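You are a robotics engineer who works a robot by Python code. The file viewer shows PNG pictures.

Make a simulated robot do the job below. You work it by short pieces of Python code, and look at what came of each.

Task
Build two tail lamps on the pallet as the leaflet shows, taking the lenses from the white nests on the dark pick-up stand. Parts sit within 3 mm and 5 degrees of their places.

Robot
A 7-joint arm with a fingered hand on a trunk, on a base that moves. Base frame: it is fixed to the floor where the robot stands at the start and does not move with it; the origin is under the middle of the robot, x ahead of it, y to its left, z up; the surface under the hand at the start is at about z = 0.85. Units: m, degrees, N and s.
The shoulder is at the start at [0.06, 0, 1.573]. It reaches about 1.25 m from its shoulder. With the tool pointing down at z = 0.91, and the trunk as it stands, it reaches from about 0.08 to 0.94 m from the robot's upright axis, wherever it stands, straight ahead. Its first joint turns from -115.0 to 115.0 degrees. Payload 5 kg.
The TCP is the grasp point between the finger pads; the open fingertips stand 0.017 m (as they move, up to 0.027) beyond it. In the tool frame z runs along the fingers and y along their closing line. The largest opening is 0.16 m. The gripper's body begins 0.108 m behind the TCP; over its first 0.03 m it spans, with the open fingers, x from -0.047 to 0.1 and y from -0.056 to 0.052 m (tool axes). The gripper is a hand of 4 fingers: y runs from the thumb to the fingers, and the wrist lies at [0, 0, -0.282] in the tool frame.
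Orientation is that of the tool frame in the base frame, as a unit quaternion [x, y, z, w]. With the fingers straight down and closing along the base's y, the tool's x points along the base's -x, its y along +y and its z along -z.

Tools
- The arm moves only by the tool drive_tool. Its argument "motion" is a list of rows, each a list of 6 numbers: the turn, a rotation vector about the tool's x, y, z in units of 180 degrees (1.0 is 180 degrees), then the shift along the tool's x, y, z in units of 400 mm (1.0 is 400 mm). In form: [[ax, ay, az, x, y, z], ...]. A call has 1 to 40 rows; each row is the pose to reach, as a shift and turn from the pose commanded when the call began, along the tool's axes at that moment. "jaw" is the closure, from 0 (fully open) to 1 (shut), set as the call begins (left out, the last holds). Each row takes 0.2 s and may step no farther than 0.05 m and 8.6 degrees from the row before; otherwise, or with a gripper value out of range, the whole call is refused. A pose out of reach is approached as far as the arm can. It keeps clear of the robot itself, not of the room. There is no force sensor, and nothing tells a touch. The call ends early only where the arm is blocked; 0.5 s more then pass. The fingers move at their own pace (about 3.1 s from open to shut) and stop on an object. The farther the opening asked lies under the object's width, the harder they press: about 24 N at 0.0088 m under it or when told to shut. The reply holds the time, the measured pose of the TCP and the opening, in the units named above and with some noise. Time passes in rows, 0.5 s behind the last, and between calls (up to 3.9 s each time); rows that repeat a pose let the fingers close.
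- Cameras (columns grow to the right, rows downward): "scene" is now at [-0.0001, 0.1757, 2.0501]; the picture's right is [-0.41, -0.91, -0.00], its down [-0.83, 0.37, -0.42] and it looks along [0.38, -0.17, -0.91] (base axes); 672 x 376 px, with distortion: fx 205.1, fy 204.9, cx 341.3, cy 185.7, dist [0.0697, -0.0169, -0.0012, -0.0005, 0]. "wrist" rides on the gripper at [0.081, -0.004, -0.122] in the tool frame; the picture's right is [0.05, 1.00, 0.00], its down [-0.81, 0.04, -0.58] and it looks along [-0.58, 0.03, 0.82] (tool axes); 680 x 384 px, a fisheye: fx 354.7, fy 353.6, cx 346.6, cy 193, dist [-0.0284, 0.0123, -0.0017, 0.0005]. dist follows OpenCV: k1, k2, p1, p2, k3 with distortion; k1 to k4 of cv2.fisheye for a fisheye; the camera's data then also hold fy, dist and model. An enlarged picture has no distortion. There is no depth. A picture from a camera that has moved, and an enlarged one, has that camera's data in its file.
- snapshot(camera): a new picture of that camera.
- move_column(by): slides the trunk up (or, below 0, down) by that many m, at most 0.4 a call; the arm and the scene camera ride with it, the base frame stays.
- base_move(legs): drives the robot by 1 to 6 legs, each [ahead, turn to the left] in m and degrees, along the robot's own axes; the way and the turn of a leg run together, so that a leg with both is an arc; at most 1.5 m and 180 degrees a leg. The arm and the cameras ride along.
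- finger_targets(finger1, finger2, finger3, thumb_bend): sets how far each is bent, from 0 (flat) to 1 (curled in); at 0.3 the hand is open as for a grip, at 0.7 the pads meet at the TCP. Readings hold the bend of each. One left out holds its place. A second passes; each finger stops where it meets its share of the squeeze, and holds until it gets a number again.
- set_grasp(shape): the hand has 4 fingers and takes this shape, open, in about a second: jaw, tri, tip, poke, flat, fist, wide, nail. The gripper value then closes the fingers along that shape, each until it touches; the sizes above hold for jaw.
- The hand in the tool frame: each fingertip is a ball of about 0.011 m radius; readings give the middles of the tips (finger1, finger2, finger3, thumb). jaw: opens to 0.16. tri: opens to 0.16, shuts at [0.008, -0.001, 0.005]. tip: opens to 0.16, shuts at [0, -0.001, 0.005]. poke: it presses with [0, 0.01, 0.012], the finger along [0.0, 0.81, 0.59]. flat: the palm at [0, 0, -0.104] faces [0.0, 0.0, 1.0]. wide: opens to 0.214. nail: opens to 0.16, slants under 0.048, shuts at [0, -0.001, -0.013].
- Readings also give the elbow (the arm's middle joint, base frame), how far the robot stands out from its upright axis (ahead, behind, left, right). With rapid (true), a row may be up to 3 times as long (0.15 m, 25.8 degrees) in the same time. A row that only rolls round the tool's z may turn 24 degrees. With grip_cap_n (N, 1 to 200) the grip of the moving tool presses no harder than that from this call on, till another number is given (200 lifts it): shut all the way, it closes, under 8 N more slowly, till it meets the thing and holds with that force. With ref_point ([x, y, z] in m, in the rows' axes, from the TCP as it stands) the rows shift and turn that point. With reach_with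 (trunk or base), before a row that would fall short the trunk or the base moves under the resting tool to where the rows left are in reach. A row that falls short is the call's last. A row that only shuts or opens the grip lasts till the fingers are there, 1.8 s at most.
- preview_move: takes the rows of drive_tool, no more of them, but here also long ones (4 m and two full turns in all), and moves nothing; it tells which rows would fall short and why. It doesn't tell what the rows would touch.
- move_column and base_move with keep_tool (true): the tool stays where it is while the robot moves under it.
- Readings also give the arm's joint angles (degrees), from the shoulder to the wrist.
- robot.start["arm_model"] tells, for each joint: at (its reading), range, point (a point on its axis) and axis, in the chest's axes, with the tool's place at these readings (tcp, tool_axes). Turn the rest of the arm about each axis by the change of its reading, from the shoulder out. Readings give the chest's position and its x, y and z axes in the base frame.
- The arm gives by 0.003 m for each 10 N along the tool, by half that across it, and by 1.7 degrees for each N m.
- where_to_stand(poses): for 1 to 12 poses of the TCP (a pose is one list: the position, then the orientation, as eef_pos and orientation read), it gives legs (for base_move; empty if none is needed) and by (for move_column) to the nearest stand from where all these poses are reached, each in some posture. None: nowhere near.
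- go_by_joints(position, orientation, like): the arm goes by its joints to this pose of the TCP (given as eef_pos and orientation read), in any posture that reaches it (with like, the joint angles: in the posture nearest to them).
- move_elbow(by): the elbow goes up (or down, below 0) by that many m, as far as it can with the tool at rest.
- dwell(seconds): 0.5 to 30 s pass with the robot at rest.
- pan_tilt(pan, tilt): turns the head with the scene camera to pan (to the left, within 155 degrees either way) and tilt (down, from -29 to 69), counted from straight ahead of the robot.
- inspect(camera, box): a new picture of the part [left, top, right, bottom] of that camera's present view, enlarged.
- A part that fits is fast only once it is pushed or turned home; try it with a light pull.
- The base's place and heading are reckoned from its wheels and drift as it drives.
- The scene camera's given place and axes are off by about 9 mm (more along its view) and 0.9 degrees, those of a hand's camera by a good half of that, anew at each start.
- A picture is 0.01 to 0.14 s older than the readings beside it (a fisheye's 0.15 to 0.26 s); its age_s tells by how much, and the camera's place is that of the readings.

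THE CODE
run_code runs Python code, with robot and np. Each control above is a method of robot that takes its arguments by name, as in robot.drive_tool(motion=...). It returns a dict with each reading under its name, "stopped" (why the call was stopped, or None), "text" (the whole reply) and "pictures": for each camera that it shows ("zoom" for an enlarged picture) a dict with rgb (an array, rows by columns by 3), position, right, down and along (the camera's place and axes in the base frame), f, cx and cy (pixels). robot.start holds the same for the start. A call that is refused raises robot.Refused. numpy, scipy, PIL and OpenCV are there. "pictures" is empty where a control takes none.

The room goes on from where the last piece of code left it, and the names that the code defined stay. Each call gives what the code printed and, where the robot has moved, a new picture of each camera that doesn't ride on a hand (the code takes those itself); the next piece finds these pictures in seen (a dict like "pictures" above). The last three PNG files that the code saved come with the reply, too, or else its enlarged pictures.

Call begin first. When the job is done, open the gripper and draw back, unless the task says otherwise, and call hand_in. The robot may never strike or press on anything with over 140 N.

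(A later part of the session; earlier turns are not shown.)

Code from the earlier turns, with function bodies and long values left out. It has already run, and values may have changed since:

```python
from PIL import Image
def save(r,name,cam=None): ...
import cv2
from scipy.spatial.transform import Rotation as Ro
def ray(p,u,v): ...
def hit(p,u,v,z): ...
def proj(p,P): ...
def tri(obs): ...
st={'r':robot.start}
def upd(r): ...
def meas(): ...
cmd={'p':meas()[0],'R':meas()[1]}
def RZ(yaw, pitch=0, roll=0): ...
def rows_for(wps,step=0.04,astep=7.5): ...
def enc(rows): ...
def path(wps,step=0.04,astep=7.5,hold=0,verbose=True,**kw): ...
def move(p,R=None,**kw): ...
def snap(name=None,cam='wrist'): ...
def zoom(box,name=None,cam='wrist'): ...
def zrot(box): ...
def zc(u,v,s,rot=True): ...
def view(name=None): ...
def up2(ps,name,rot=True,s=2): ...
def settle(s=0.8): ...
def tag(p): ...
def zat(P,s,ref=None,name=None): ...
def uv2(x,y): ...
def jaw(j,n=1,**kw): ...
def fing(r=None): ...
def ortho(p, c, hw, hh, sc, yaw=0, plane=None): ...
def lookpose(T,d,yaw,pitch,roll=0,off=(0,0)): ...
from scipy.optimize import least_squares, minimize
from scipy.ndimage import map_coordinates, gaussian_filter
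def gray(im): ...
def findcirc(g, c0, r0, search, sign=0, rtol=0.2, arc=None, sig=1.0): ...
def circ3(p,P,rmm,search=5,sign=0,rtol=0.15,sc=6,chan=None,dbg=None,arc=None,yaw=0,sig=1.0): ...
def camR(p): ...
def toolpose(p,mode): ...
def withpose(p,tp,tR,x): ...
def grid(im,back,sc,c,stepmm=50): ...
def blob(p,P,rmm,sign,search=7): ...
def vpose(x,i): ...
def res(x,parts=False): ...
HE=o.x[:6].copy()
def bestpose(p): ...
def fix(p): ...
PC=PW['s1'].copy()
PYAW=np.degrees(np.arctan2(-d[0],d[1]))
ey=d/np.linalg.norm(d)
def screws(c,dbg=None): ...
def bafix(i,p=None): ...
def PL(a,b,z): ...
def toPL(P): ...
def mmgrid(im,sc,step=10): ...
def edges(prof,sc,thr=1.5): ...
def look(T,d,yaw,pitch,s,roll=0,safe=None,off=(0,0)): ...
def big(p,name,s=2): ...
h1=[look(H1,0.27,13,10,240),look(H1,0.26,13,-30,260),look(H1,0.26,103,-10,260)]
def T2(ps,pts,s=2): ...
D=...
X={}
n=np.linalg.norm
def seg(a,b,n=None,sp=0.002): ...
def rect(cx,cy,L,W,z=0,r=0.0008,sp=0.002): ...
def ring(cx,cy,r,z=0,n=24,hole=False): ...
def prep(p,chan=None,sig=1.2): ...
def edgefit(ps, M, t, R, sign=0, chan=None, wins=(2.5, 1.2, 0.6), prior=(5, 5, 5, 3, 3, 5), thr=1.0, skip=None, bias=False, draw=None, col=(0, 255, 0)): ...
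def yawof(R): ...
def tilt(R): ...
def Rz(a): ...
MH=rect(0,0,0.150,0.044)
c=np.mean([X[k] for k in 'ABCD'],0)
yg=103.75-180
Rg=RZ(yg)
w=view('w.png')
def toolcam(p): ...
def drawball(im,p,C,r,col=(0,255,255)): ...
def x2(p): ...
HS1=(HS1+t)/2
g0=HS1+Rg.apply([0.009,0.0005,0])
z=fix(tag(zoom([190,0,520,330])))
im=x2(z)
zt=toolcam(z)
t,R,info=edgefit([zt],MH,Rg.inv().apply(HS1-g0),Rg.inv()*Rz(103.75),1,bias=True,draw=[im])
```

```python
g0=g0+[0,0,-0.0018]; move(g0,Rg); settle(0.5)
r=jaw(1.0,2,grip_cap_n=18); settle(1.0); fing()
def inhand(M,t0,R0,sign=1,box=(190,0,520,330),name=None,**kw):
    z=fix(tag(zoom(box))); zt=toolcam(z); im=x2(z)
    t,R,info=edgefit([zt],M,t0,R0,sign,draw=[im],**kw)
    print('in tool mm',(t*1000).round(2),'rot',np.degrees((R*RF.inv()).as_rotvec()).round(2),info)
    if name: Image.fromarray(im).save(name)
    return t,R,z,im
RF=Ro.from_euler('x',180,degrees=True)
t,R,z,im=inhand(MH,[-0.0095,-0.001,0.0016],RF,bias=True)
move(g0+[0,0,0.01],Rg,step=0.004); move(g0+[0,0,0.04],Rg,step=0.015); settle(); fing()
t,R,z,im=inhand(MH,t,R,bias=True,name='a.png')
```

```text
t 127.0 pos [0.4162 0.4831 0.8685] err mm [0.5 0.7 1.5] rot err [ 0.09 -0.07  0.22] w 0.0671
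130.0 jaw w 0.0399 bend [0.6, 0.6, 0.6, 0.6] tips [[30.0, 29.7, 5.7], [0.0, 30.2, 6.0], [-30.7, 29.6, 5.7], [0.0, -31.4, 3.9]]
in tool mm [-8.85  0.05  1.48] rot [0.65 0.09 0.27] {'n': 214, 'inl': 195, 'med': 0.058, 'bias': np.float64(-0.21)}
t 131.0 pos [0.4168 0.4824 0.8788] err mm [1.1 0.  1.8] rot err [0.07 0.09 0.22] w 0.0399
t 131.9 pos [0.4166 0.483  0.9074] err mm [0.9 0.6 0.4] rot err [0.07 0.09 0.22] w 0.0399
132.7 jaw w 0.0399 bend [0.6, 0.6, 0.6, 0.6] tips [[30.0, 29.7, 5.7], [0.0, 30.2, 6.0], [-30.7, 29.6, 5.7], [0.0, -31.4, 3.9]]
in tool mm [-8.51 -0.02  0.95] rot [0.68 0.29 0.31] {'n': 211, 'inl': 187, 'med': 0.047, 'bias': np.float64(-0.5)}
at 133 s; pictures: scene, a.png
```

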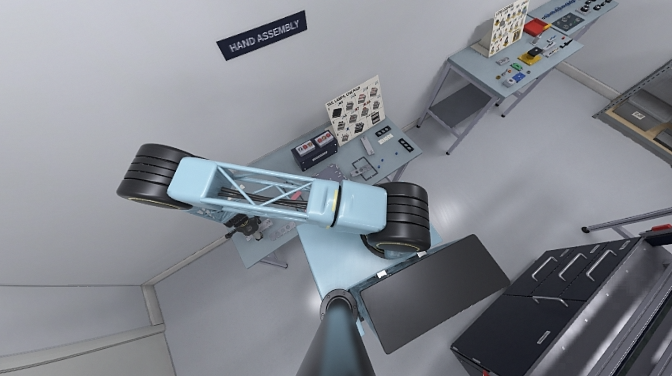

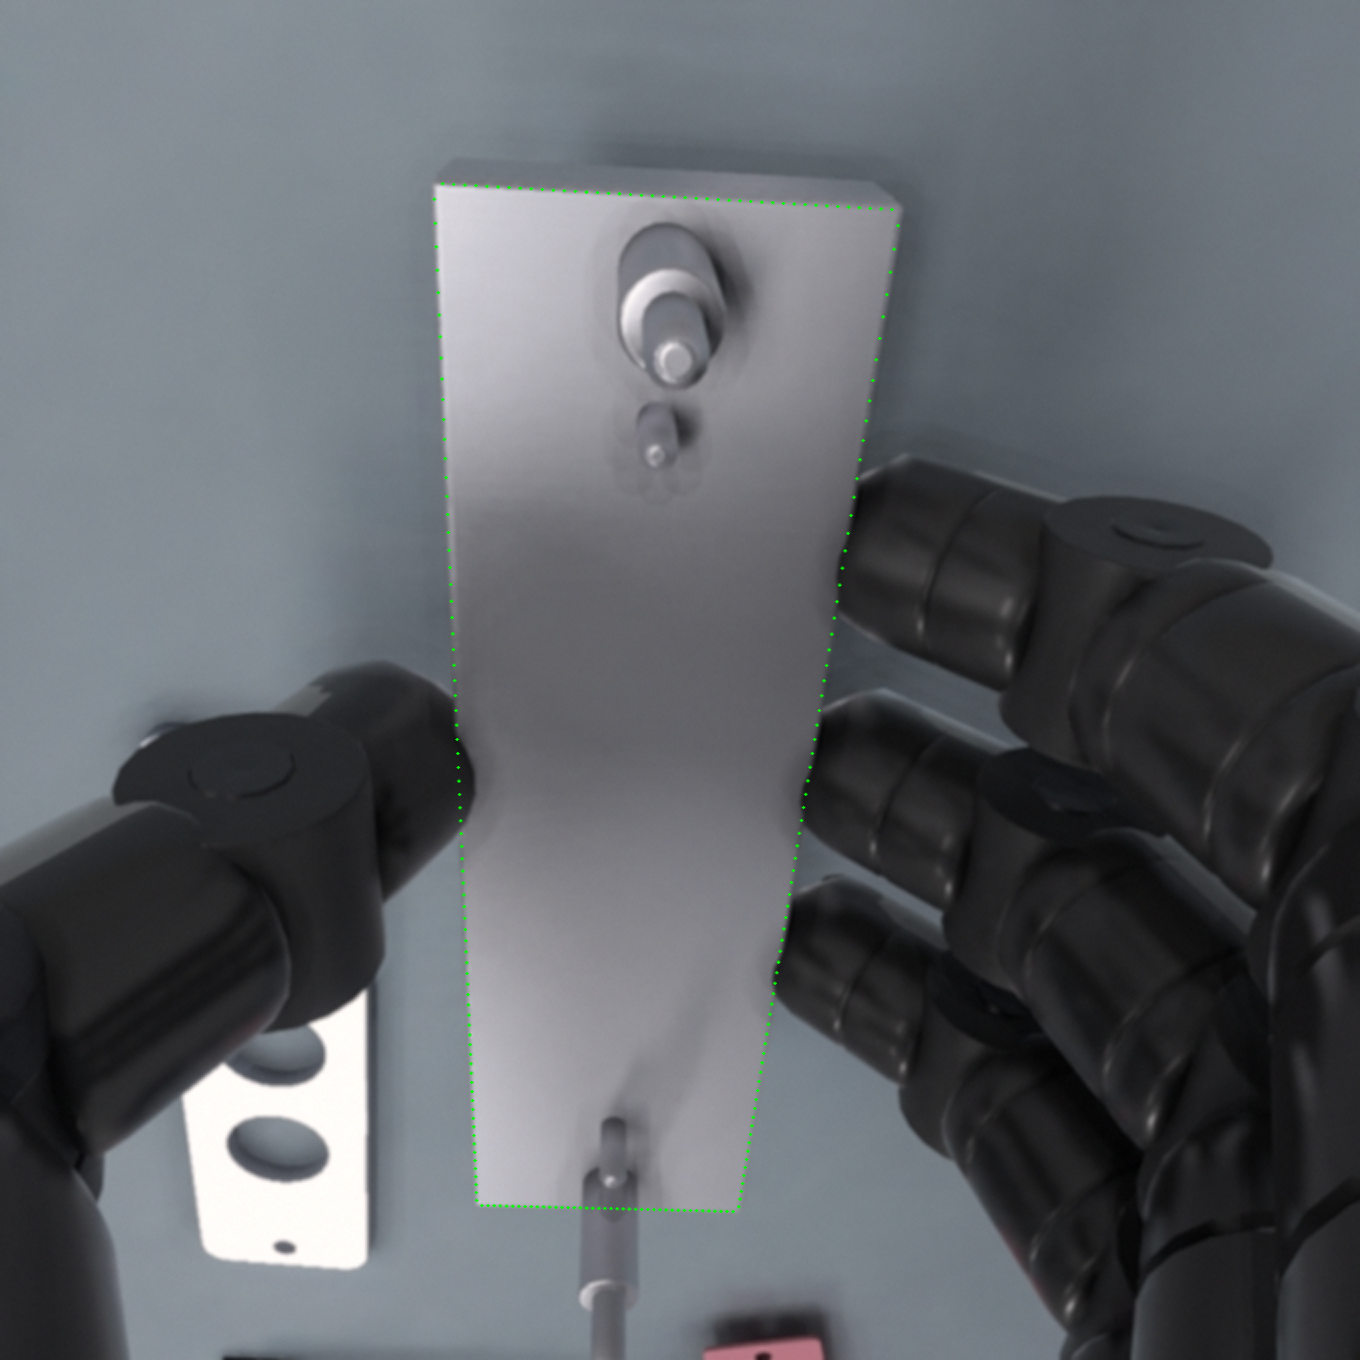

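```python
RP=Rz(PYAW); P0=np.array([PC[0],PC[1],0.900])
ML=np.vstack([rect(a/1000,b/1000,0.0055,0.020,0,0.0008) for a in(-69.2,-18.8,18.8,69.2) for b in(-55,55)]+[rect(a/1000,b/1000,0.028,0.0055,0,0.0008) for a in(-44,44) for b in(-78.2,78.2)])
ML=np.vstack([ML,np.vstack([ring(0,b,0.0047,-0.0045,16) for b in(-0.07,0,0.07)])])
def boxpts(L,W,z0,z1): return np.array([[sx*L/2,sy*W/2,z] for sx in(-1,1) for sy in(-1,1) for z in(z0,z1)])
def hullskip(ptsets,margin=4,dark=None):
    def f(p,uv,P):
        m=np.zeros(p['rgb'].shape[:2],np.uint8)
        for Q in ptsets: cv2.fillConvexPoly(m,cv2.convexHull(np.clip(proj(p,Q),-5000,5000).astype(np.int32)),1)
        m=cv2.dilate(m,np.ones((2*margin+1,2*margin+1),np.uint8))
        if dark:
            k=int(max(5,p['f']/60)); d=cv2.morphologyEx((gray(p['rgb'])<dark).astype(np.uint8),cv2.MORPH_OPEN,np.ones((k*2,k*2),np.uint8)); m|=cv2.dilate(d,np.ones((k,k),np.uint8))
        u=np.clip(uv[:,0],0,m.shape[1]-1).astype(int); v=np.clip(uv[:,1],0,m.shape[0]-1).astype(int); return m[v,u]>0
    return f
def toolfor(Pw,Rw,t,R):
    Rt=Rw*R.inv(); return np.array(Pw)-Rt.apply(t),Rt
th,Rh=t,R
Rw=Rz(PYAW+90)   # part x along +ey, the camera's side
p,Rt=toolfor(PL(-44,0,0.8945+0.016),Rw,th,Rh); print(p,np.degrees((Rt*RZ(PYAW-90).inv()).as_rotvec()))
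path([([0.417,0.483,0.96],None),(p+[0,0,0.045],Rt)],step=0.03); move(p+[0,0,0.012],Rt,step=0.01); settle(); print(st['r']['joint angles'])
th,Rh,z,im=inhand(MH,th,Rh,bias=True); zt=toolcam(z)
tp,Rp=z['tR'].inv().apply(P0-z['tp']),z['tR'].inv()*RP
tp,Rp,info=edgefit([zt],ML,tp,Rp,1,skip=hullskip([Rh.apply(boxpts(.15,.044,0,-.016))+th],dark=55),draw=[im],col=(255,255,0),prior=(3,3,2,.3,.3,1)); print(info)
print('part in pallet frame',Rp.inv().apply(th-tp)*1000,np.degrees((Rp.inv()*Rh*Rz(-90)).as_rotvec()))
Image.fromarray(im).save('a.png')
```

```text
[ 0.4998 -0.0062  0.9114] [-0.1602 -0.7244  0.3068]
t 136.9 pos [ 0.5013 -0.0068  0.9578] err mm [ 1.5 -0.6  1.4] rot err [0.13 0.15 0.2 ] w 0.0399
t 138.1 pos [ 0.5004 -0.0066  0.9239] err mm [ 0.6 -0.4  0.5] rot err [-0.03  0.14  0.2 ] w 0.0399
[2.6, 74.4, 1.6, 117.9, 7.3, -13.1, -20.2]
in tool mm [-8.75  0.08  1.27] rot [0.69 0.35 0.21] {'n': 211, 'inl': 192, 'med': 0.06, 'bias': np.float64(-0.29)}
{'n': 137, 'inl': 122, 'med': 0.059, 'bias': np.float64(-0.0)}
part in pallet frame [-43.9735  -0.4617  22.6124] [ 0.0685 -0.236   0.2343]
at 139 s; pictures: scene, a.png
```

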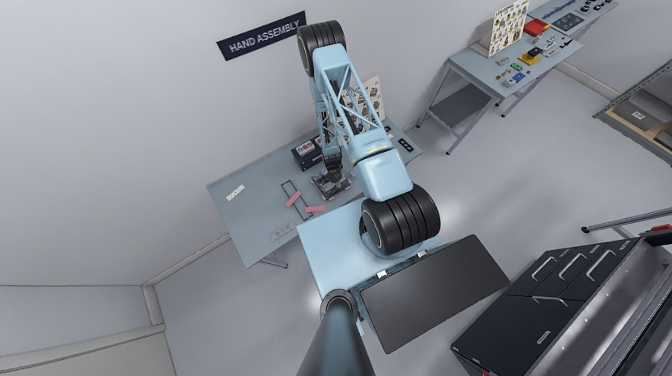

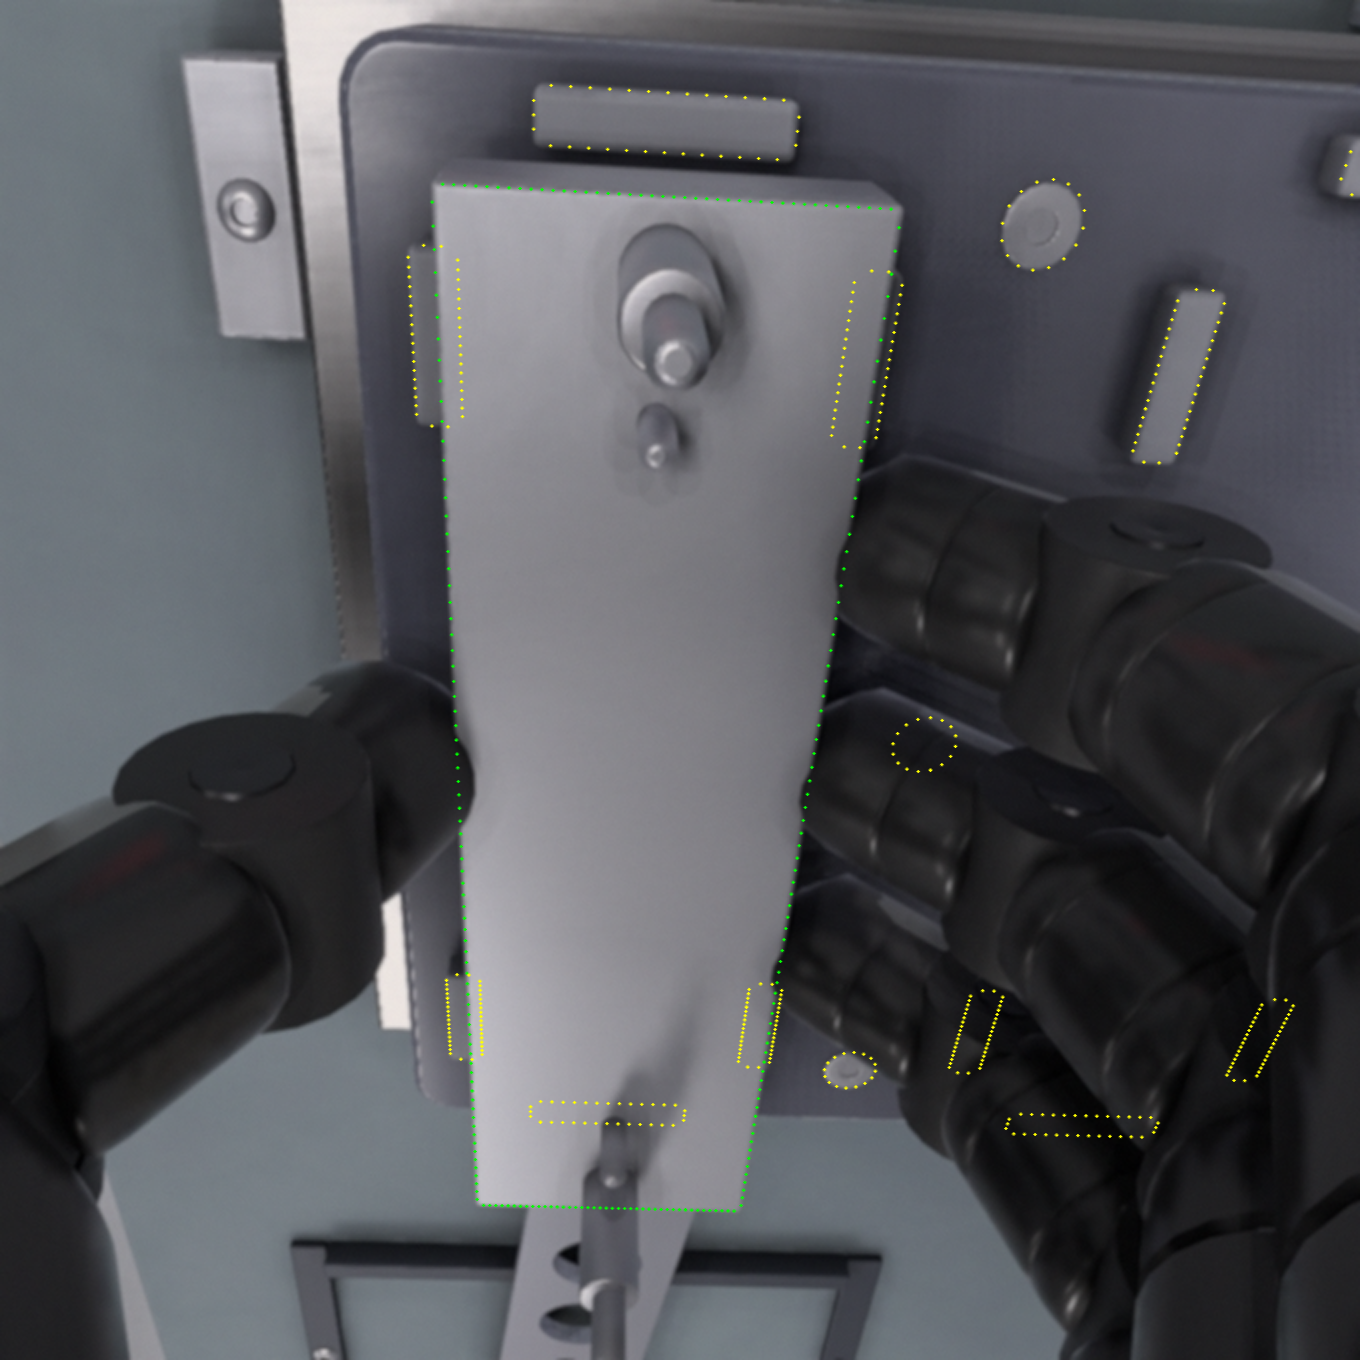

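```python
MH2=np.vstack([rect(0,0,0.1495,0.0435)]+[ring(s*0.068,0,0.0016,0.032,24) for s in(1,-1)])
def relpose(tp,Rp,th,Rh): return Rp.inv().apply(th-tp),Rp.inv()*Rh
def correct(tp,Rp,th,Rh,goal_t,goal_R,tiltgain=1.0):
    # new commanded tool pose that brings the part (th,Rh in tool) to goal (in the frame tp,Rp in tool)
    Rg_=Rp*goal_R; tg=Rp.apply(goal_t)+tp
    rv=(Rg_*Rh.inv()).as_rotvec(); rv[:2]*=tiltgain; dR=Ro.from_rotvec(rv); dt=tg-dR.apply(th)
    return cmd['p']+cmd['R'].apply(dt),cmd['R']*dR
def meas_hs(name='a.png'):
    global th,Rh,tp,Rp
    th,Rh,z,im=inhand(MH2,th,Rh,bias=True); zt=toolcam(z)
    tp,Rp=z['tR'].inv().apply(P0-z['tp']),z['tR'].inv()*RP
    tp,Rp,info=edgefit([zt],ML,tp,Rp,1,skip=hullskip([Rh.apply(boxpts(.15,.044,0,-.016))+th]+extra(z),dark=55),draw=[im],col=(255,255,0),prior=(3,3,2,.3,.3,1)); print(info)
    t,R=relpose(tp,Rp,th,Rh); print('part in pallet frame',(t*1000).round(2),np.degrees((R*Rz(-90)).as_rotvec()).round(2),'bottom centre',((t+R.apply([0,0,-.016]))*1000).round(2))
    Image.fromarray(im).save(name); return z
extra=lambda z:[]
z=meas_hs()
p,Rt=correct(tp,Rp,th,Rh,[-0.044,0,0.018],Rz(90),0.5); move(p,Rt,step=0.003); settle()
z=meas_hs()
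```

```text
in tool mm [-8.63  0.06  1.1 ] rot [0.63 0.37 0.22] {'n': 232, 'inl': 214, 'med': 0.07, 'bias': np.float64(-0.1)}
{'n': 137, 'inl': 122, 'med': 0.059, 'bias': np.float64(-0.0)}
part in pallet frame [-43.99  -0.34  22.78] [ 0.09 -0.29  0.23] bottom centre [-43.91  -0.31   6.78]
t 139.8 pos [ 0.5006 -0.0066  0.9176] err mm [ 0.9 -0.7 -1. ] rot err [ 0.13 -0.07 -0.22] w 0.0399
in tool mm [-8.7   0.08  1.26] rot [0.68 0.36 0.18] {'n': 231, 'inl': 207, 'med': 0.065, 'bias': np.float64(-0.05)}
{'n': 147, 'inl': 125, 'med': 0.059, 'bias': np.float64(-0.0)}
part in pallet frame [-43.52  -0.37  17.01] [ 0.17 -0.43 -0.27] bottom centre [-43.4   -0.32   1.01]
at 141 s; pictures: scene, a.png
```

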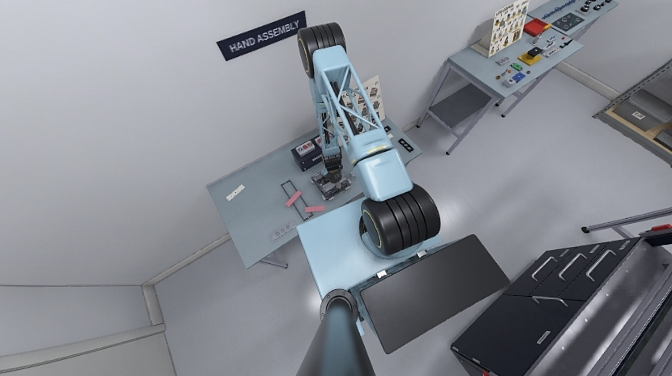

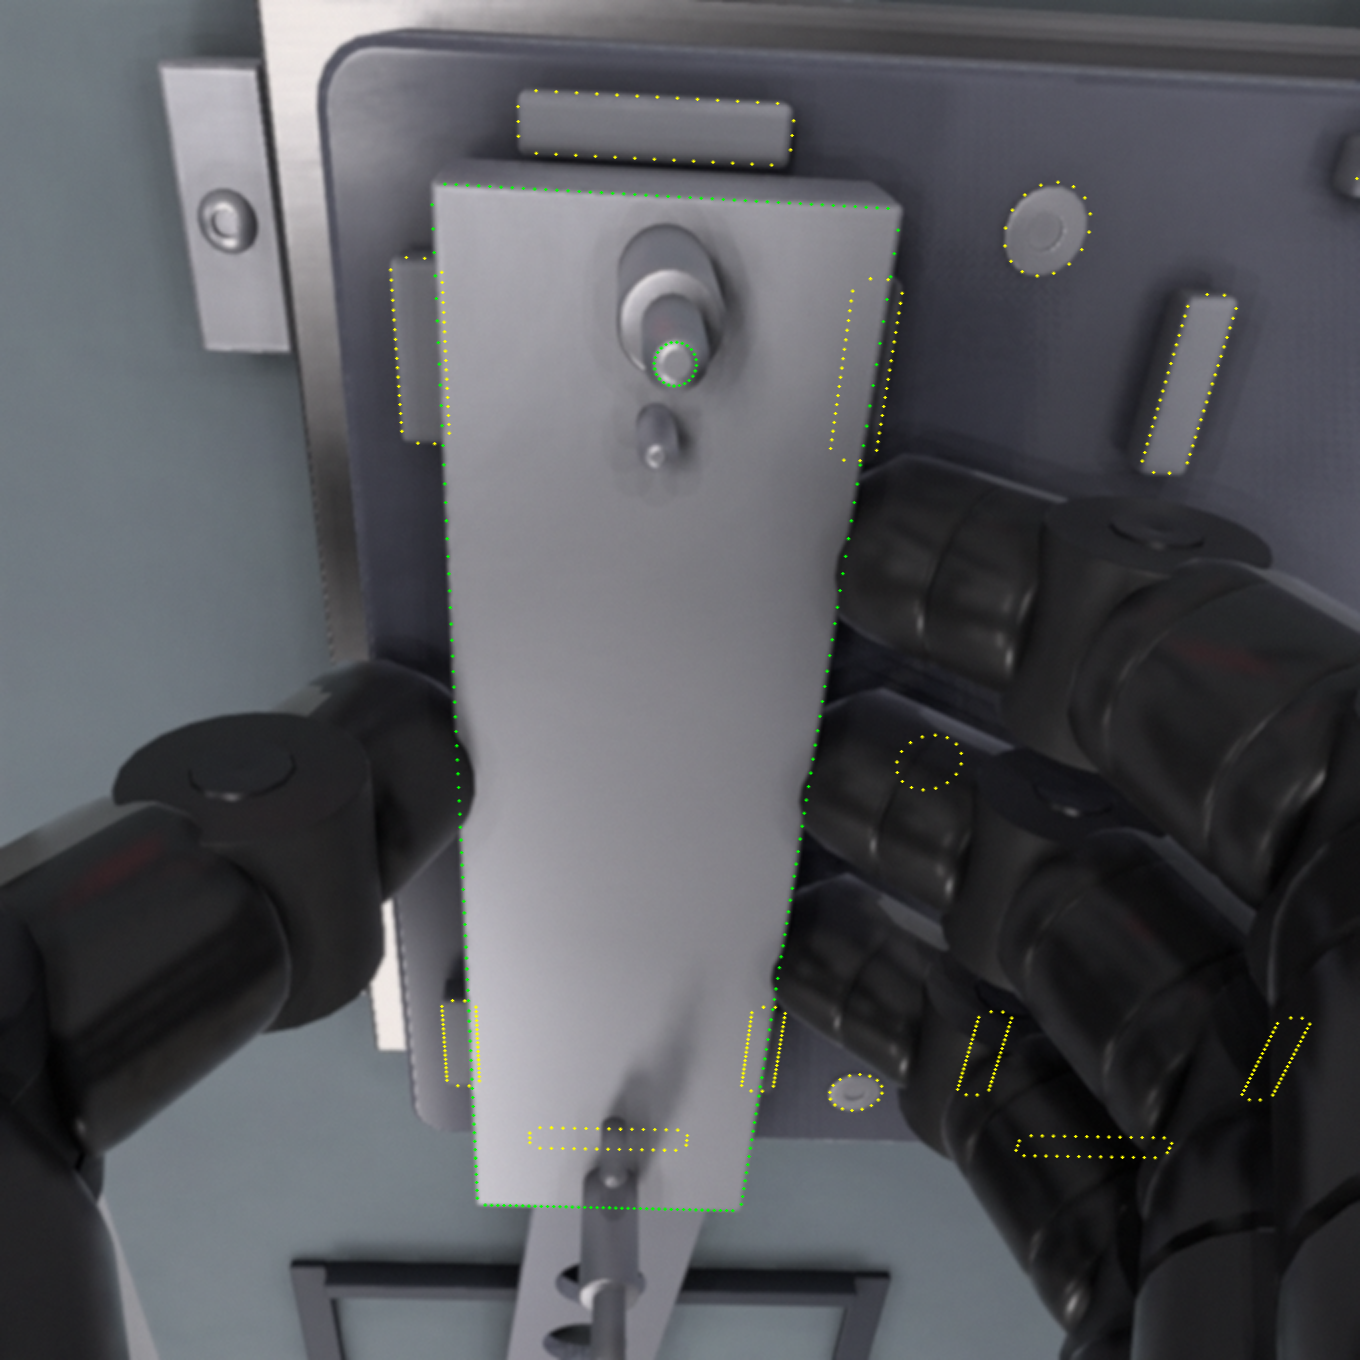

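```python
def blend(p,R,g):
    return cmd['p']+(p-cmd['p'])*g, cmd['R']*Ro.from_rotvec((cmd['R'].inv()*R).as_rotvec()*g)
p,Rt=correct(tp,Rp,th,Rh,[-0.044,0,0.017],Rz(90),0.7); p,Rt=blend(p,Rt,0.7)
path([(p+[0,0,0.003],Rt),(p,Rt)],step=0.003); settle()
z=meas_hs()
```

```text
t 141.5 pos [ 0.4999 -0.006   0.9201] err mm [ 0.6 -0.3  1.5] rot err [ 0.32 -0.18  0.07] w 0.0399
in tool mm [-8.72  0.08  1.29] rot [0.7  0.34 0.2 ] {'n': 231, 'inl': 212, 'med': 0.066, 'bias': np.float64(-0.05)}
{'n': 142, 'inl': 121, 'med': 0.047, 'bias': np.float64(-0.0)}
part in pallet frame [-44.14   0.38  17.19] [ 0.2  -0.43  0.21] bottom centre [-44.01   0.43   1.19]
at 142 s; pictures: scene, a.png
```

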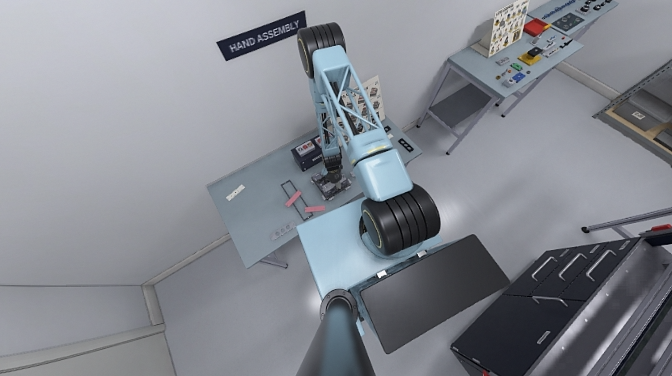

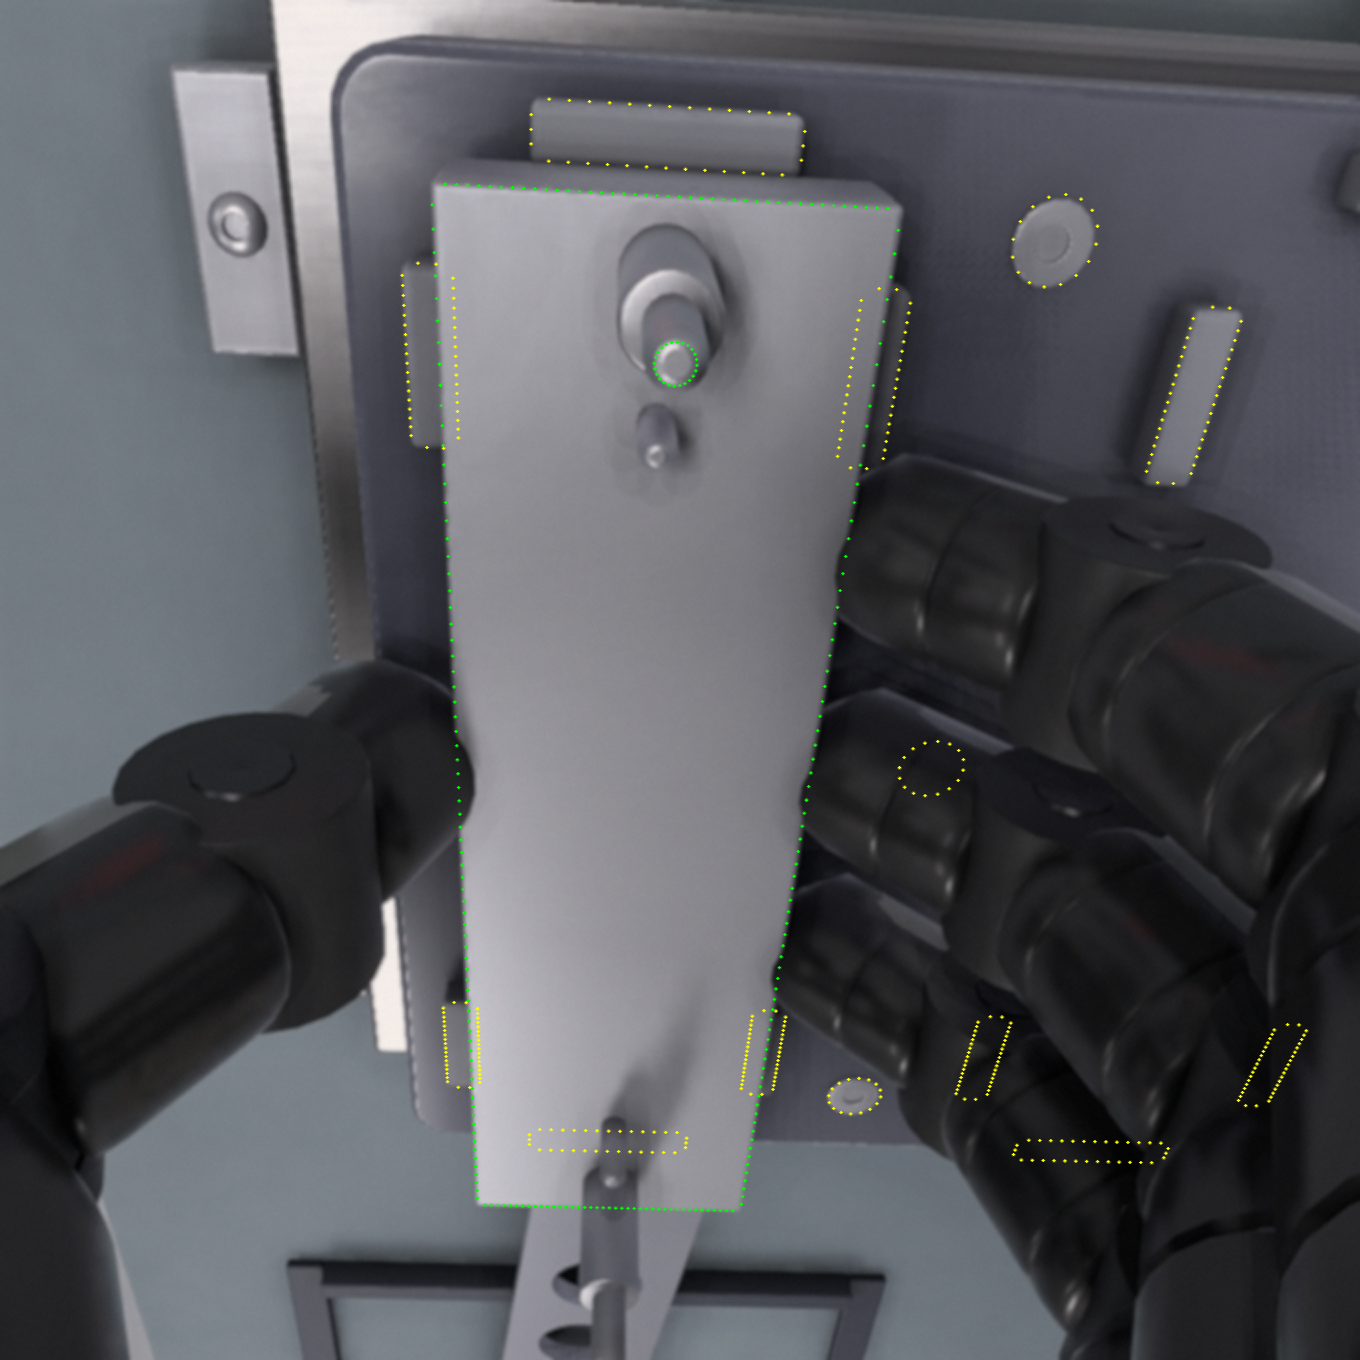

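```python
move(cmd['p']-ey*0.00025+[0,0,-0.0035],step=0.002); settle()
z=meas_hs()
```

```text
t 143.2 pos [ 0.5009 -0.0055  0.9167] err mm [1.6 0.5 1.6] rot err [ 0.41 -0.25  0.16] w 0.0399
in tool mm [-8.72 -0.05  1.31] rot [0.67 0.41 0.31] {'n': 232, 'inl': 210, 'med': 0.066, 'bias': np.float64(-0.04)}
{'n': 147, 'inl': 129, 'med': 0.043, 'bias': np.float64(-0.0)}
part in pallet frame [-43.75  -0.01  13.88] [ 0.27 -0.26  0.05] bottom centre [-43.68   0.07  -2.12]
at 144 s; pictures: scene, a.png
```

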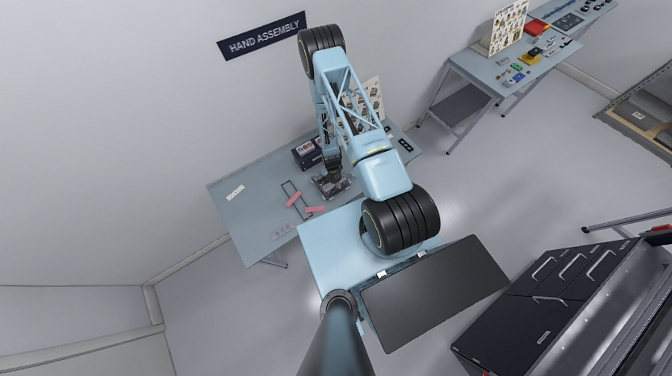

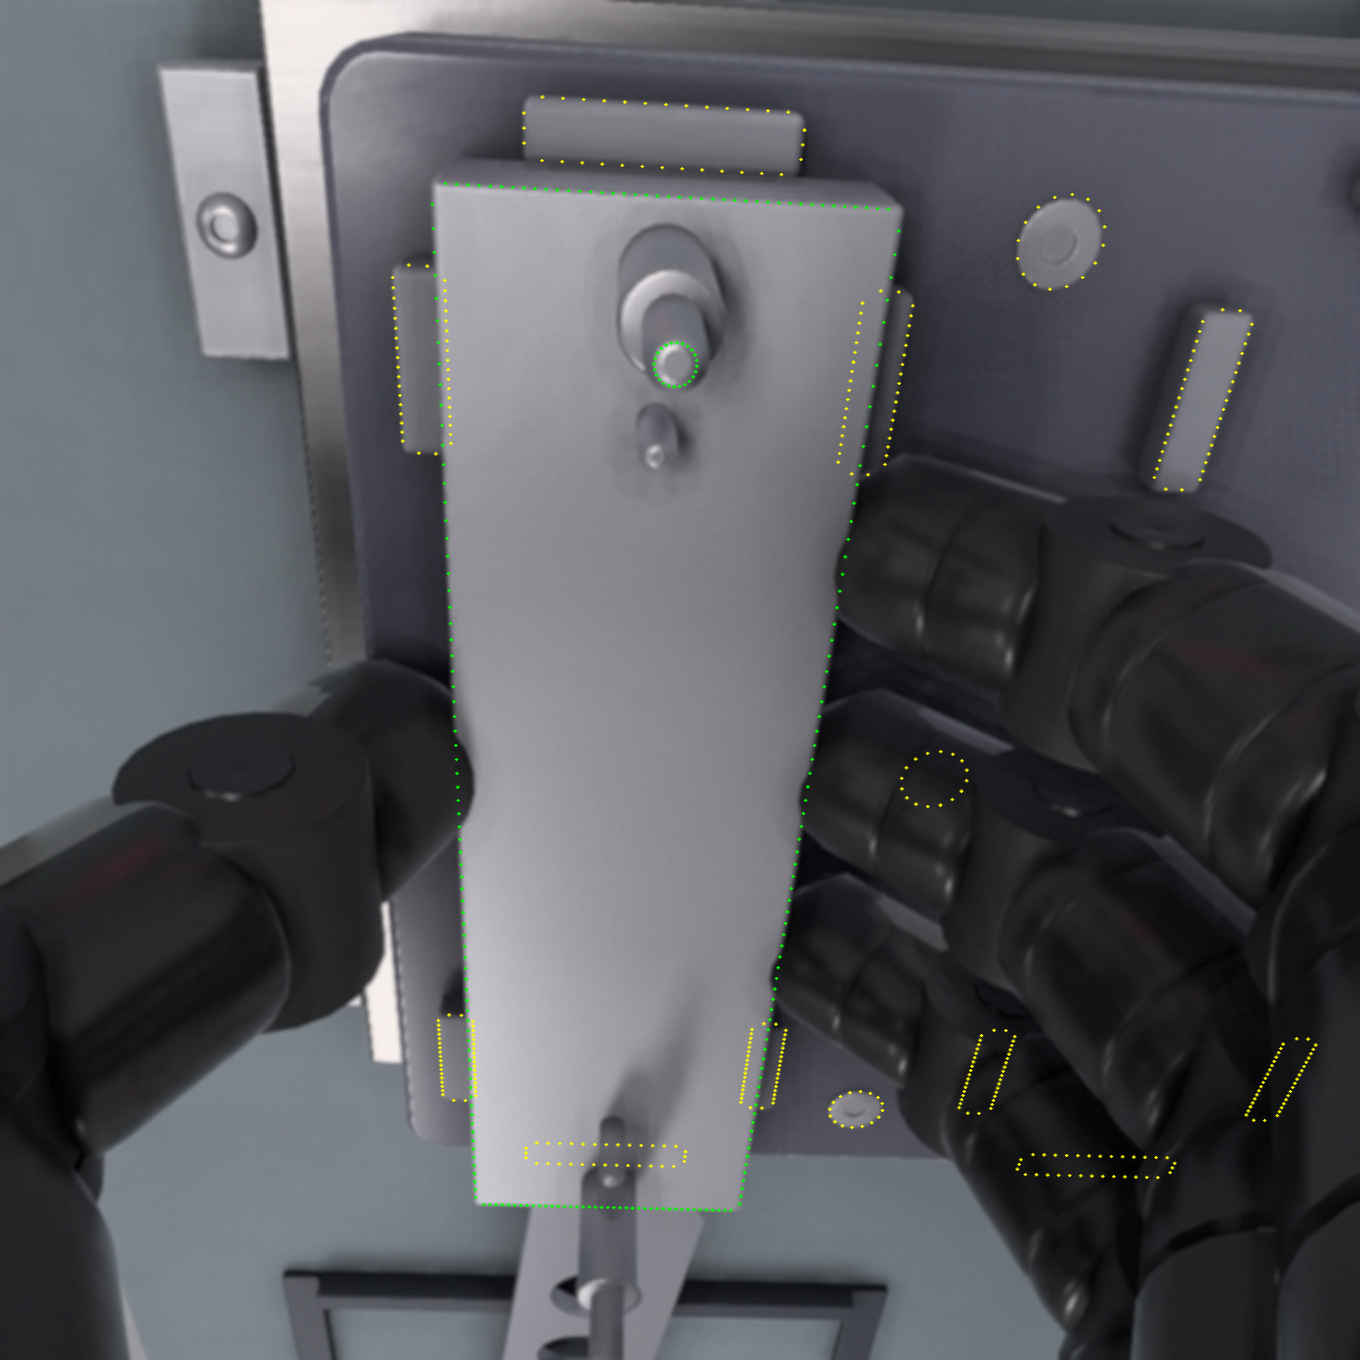

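```python
move(cmd['p']+[0,0,-0.0033],step=0.002); settle()
z=meas_hs()
jaw(0.64,2); settle(0.6); fing()
z=meas_hs()
```

```text
t 144.6 pos [ 0.4999 -0.0062  0.9129] err mm [ 0.6 -0.2  1.1] rot err [ 0.41 -0.25  0.16] w 0.0399
in tool mm [-8.71 -0.04  1.27] rot [0.68 0.47 0.26] {'n': 232, 'inl': 215, 'med': 0.069, 'bias': np.float64(-0.04)}
{'n': 160, 'inl': 136, 'med': 0.037, 'bias': np.float64(-0.0)}
part in pallet frame [-43.65  -0.09  12.28] [ 0.42 -0.01  0.06] bottom centre [-43.65   0.03  -3.72]
147.9 jaw w 0.0572 bend [0.55, 0.56, 0.56, 0.56] tips [[29.5, 41.7, 7.1], [0.0, 38.5, 6.4], [-29.9, 38.9, 7.3], [0.3, -40.7, 4.1]]
in tool mm [-8.78 -0.48  1.51] rot [1.06 0.3  0.35] {'n': 244, 'inl': 225, 'med': 0.072, 'bias': np.float64(0.01)}
{'n': 164, 'inl': 135, 'med': 0.043, 'bias': np.float64(-0.0)}
part in pallet frame [-43.6   -0.17  11.77] [0.25 0.13 0.05] bottom centre [-43.63  -0.1   -4.23]
at 148 s; pictures: scene, a.png
```

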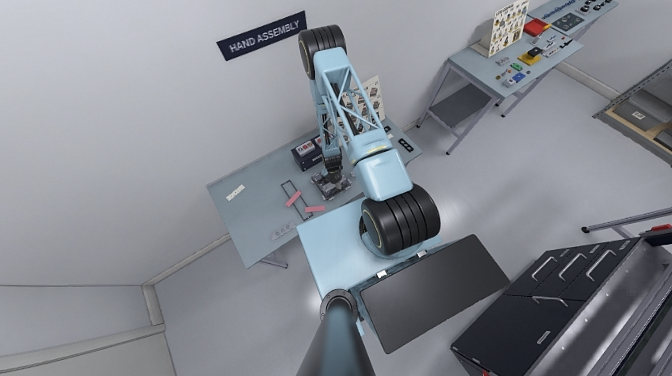

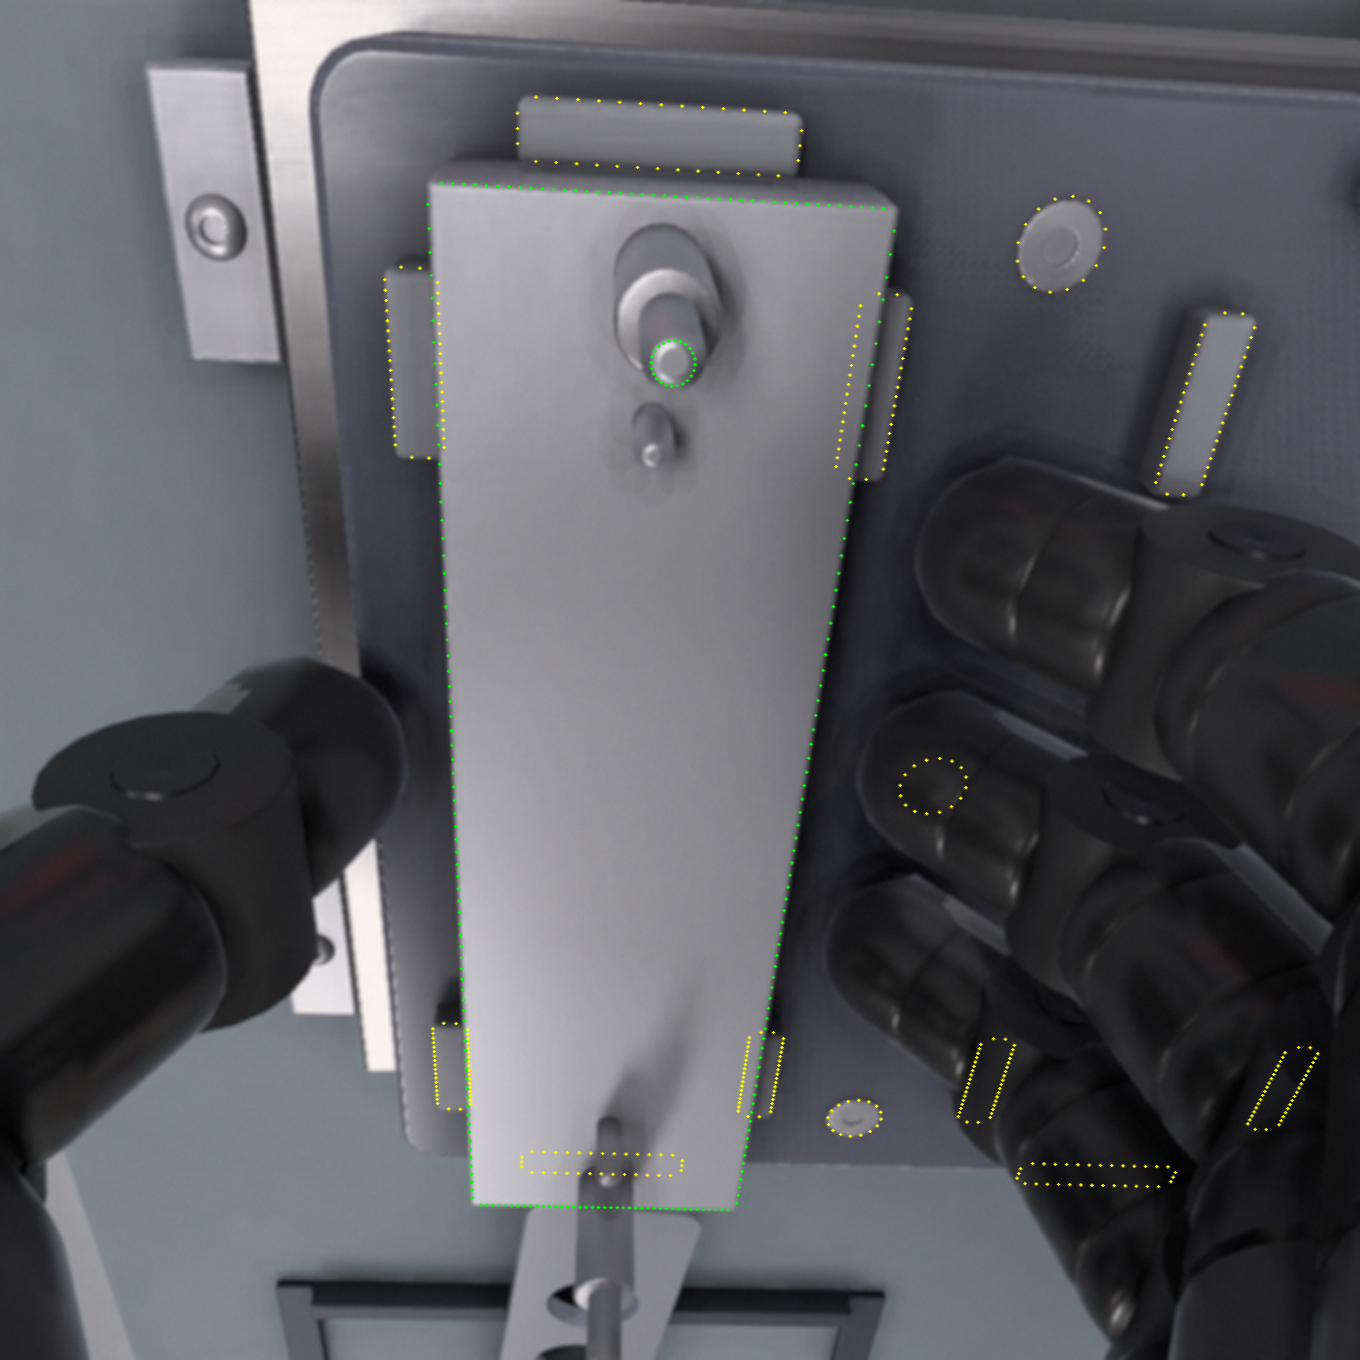

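```python
move(cmd['p']+[0,0,0.02],step=0.008,verbose=False); move(cmd['p']+[0,0,0.07],verbose=False); jaw(0.58)
HS2=np.array([0.693,-0.351,0.8665]); yg=-4.2; Rg=RZ(yg)
g0=HS2+Rg.apply([0.009,0.0,0]); g0[2]=0.867
path([([0.6,-0.2,1.0],RZ(-40)),(g0+[0,0,0.11],Rg),(g0+[0,0,0.06],Rg)]); settle()
w=view('w.png'); z=fix(zat(HS2,330,w)); im=x2(z)
t,R,info=edgefit([z],MH2,HS2,Rz(yg),1,wins=(6,3,1.2,.6),prior=(8,8,1,.3,.3,5),draw=[im]); print(t,yawof(R),tilt(R),info); Image.fromarray(im).save('a.png')
```

```text
t 154.0 pos [ 0.6849 -0.3525  0.9267] err mm [ 0.9 -2.2 -0.3] rot err [ 0.11 -0.12 -0.04] w 0.0665
[ 0.6901 -0.3442  0.8678] -3.7767771336364735 [-0.6277  0.304 ] {'n': 248, 'inl': 203, 'med': 0.071, 'bias': np.float64(0.0)}
at 155 s; pictures: scene, w.png, a.png
```

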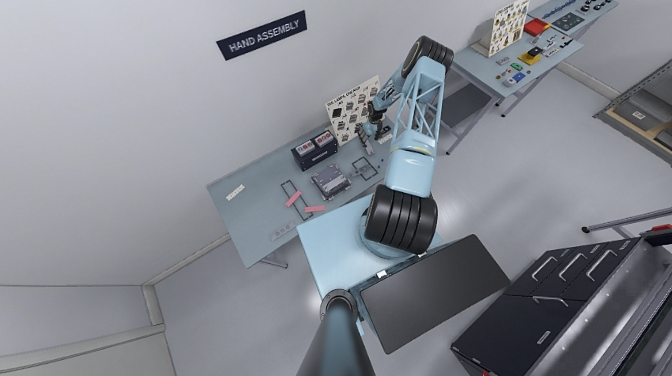

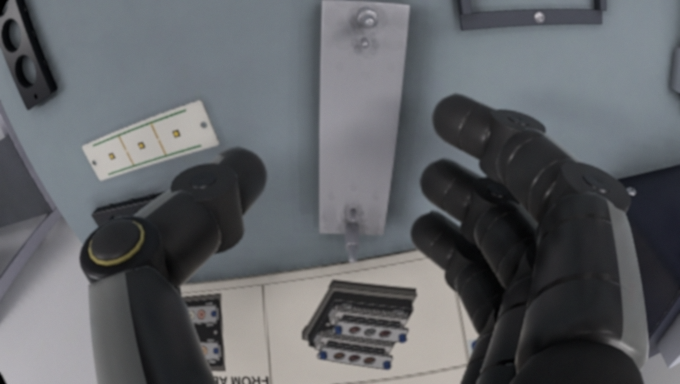

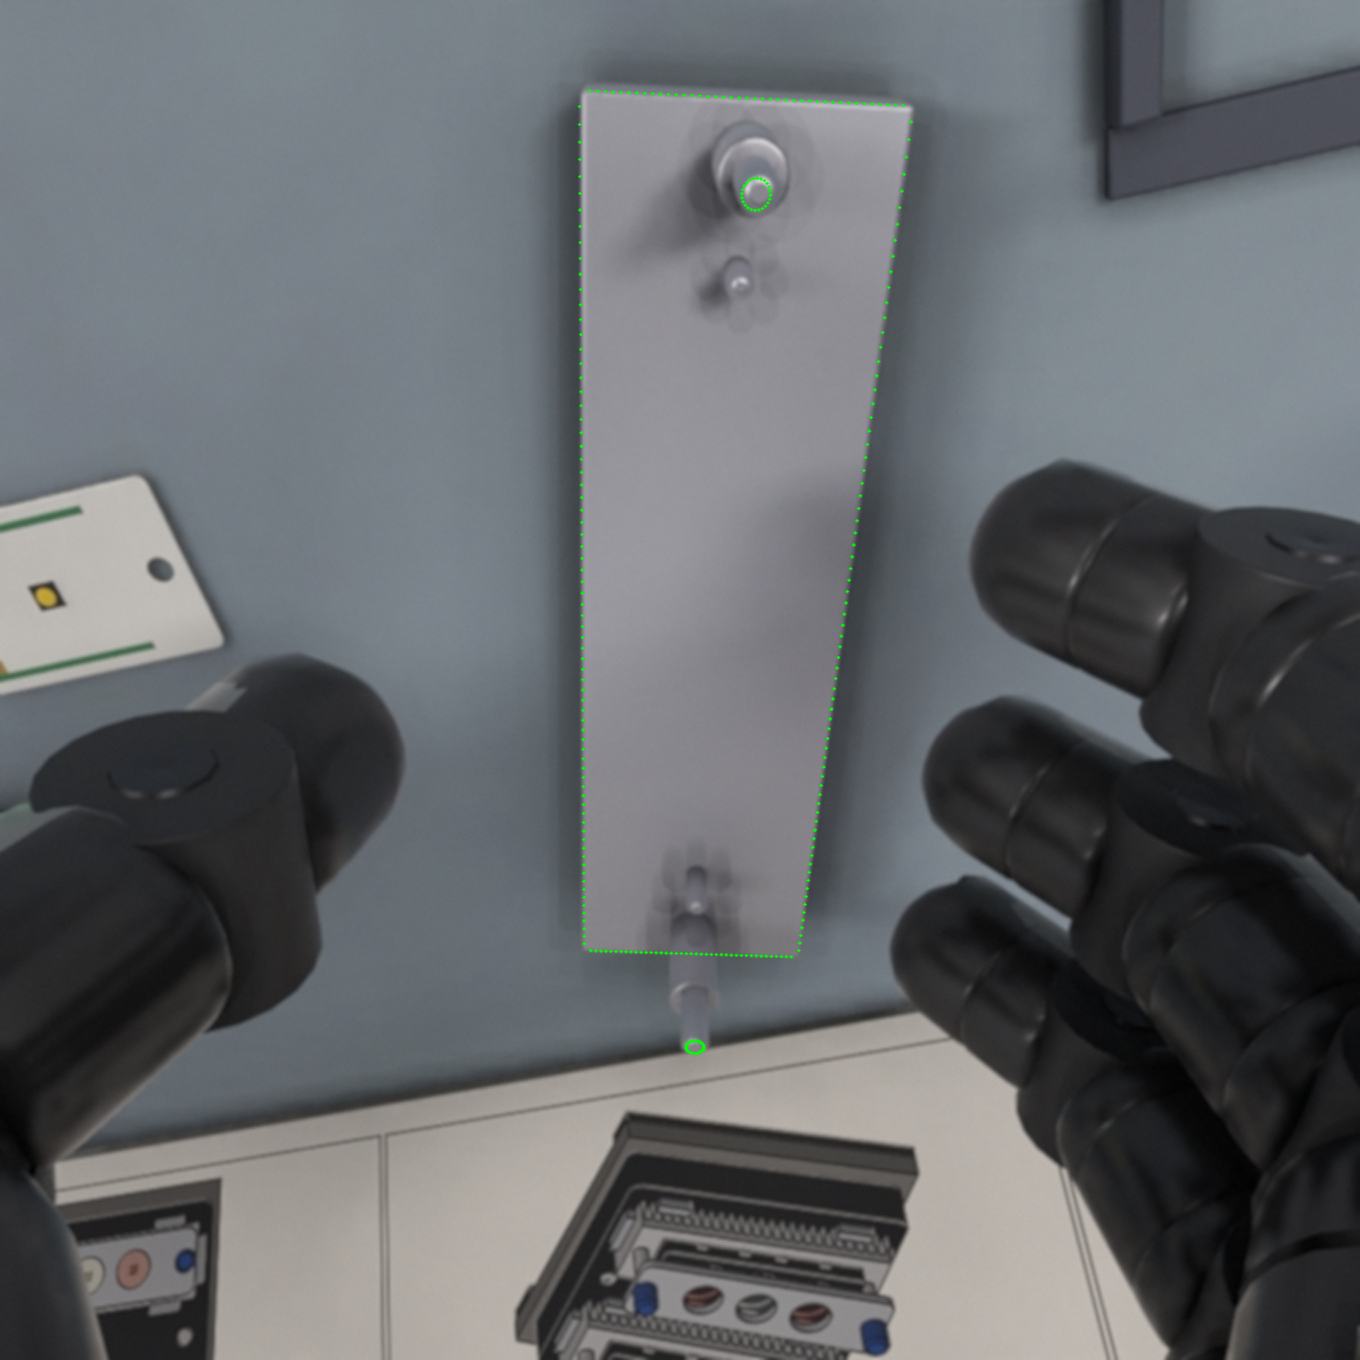

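```python
HS2=np.array([0.6905,-0.3442,0.8665]); yg=-3.8; Rg=RZ(yg)
g0=HS2+Rg.apply([0.009,0.0,0]); g0[2]=0.8695
move(g0+[0,0,0.03],Rg,verbose=False); move(g0+[0,0,0.008],Rg,step=0.015,verbose=False); move(g0,Rg,step=0.004); settle()
th,Rh,z,im=inhand(MH2,[-0.009,0,0.003],RF,bias=True,name='a.png')
```

```text
t 157.1 pos [ 0.6823 -0.3443  0.8686] err mm [ 0.8 -0.7 -0.9] rot err [ 0.22 -0.24  0.13] w 0.0665
in tool mm [-9.49 -0.96  3.73] rot [-0.04 -0.34  0.19] {'n': 214, 'inl': 198, 'med': 0.036, 'bias': np.float64(0.35)}
at 158 s; pictures: scene, a.png
```

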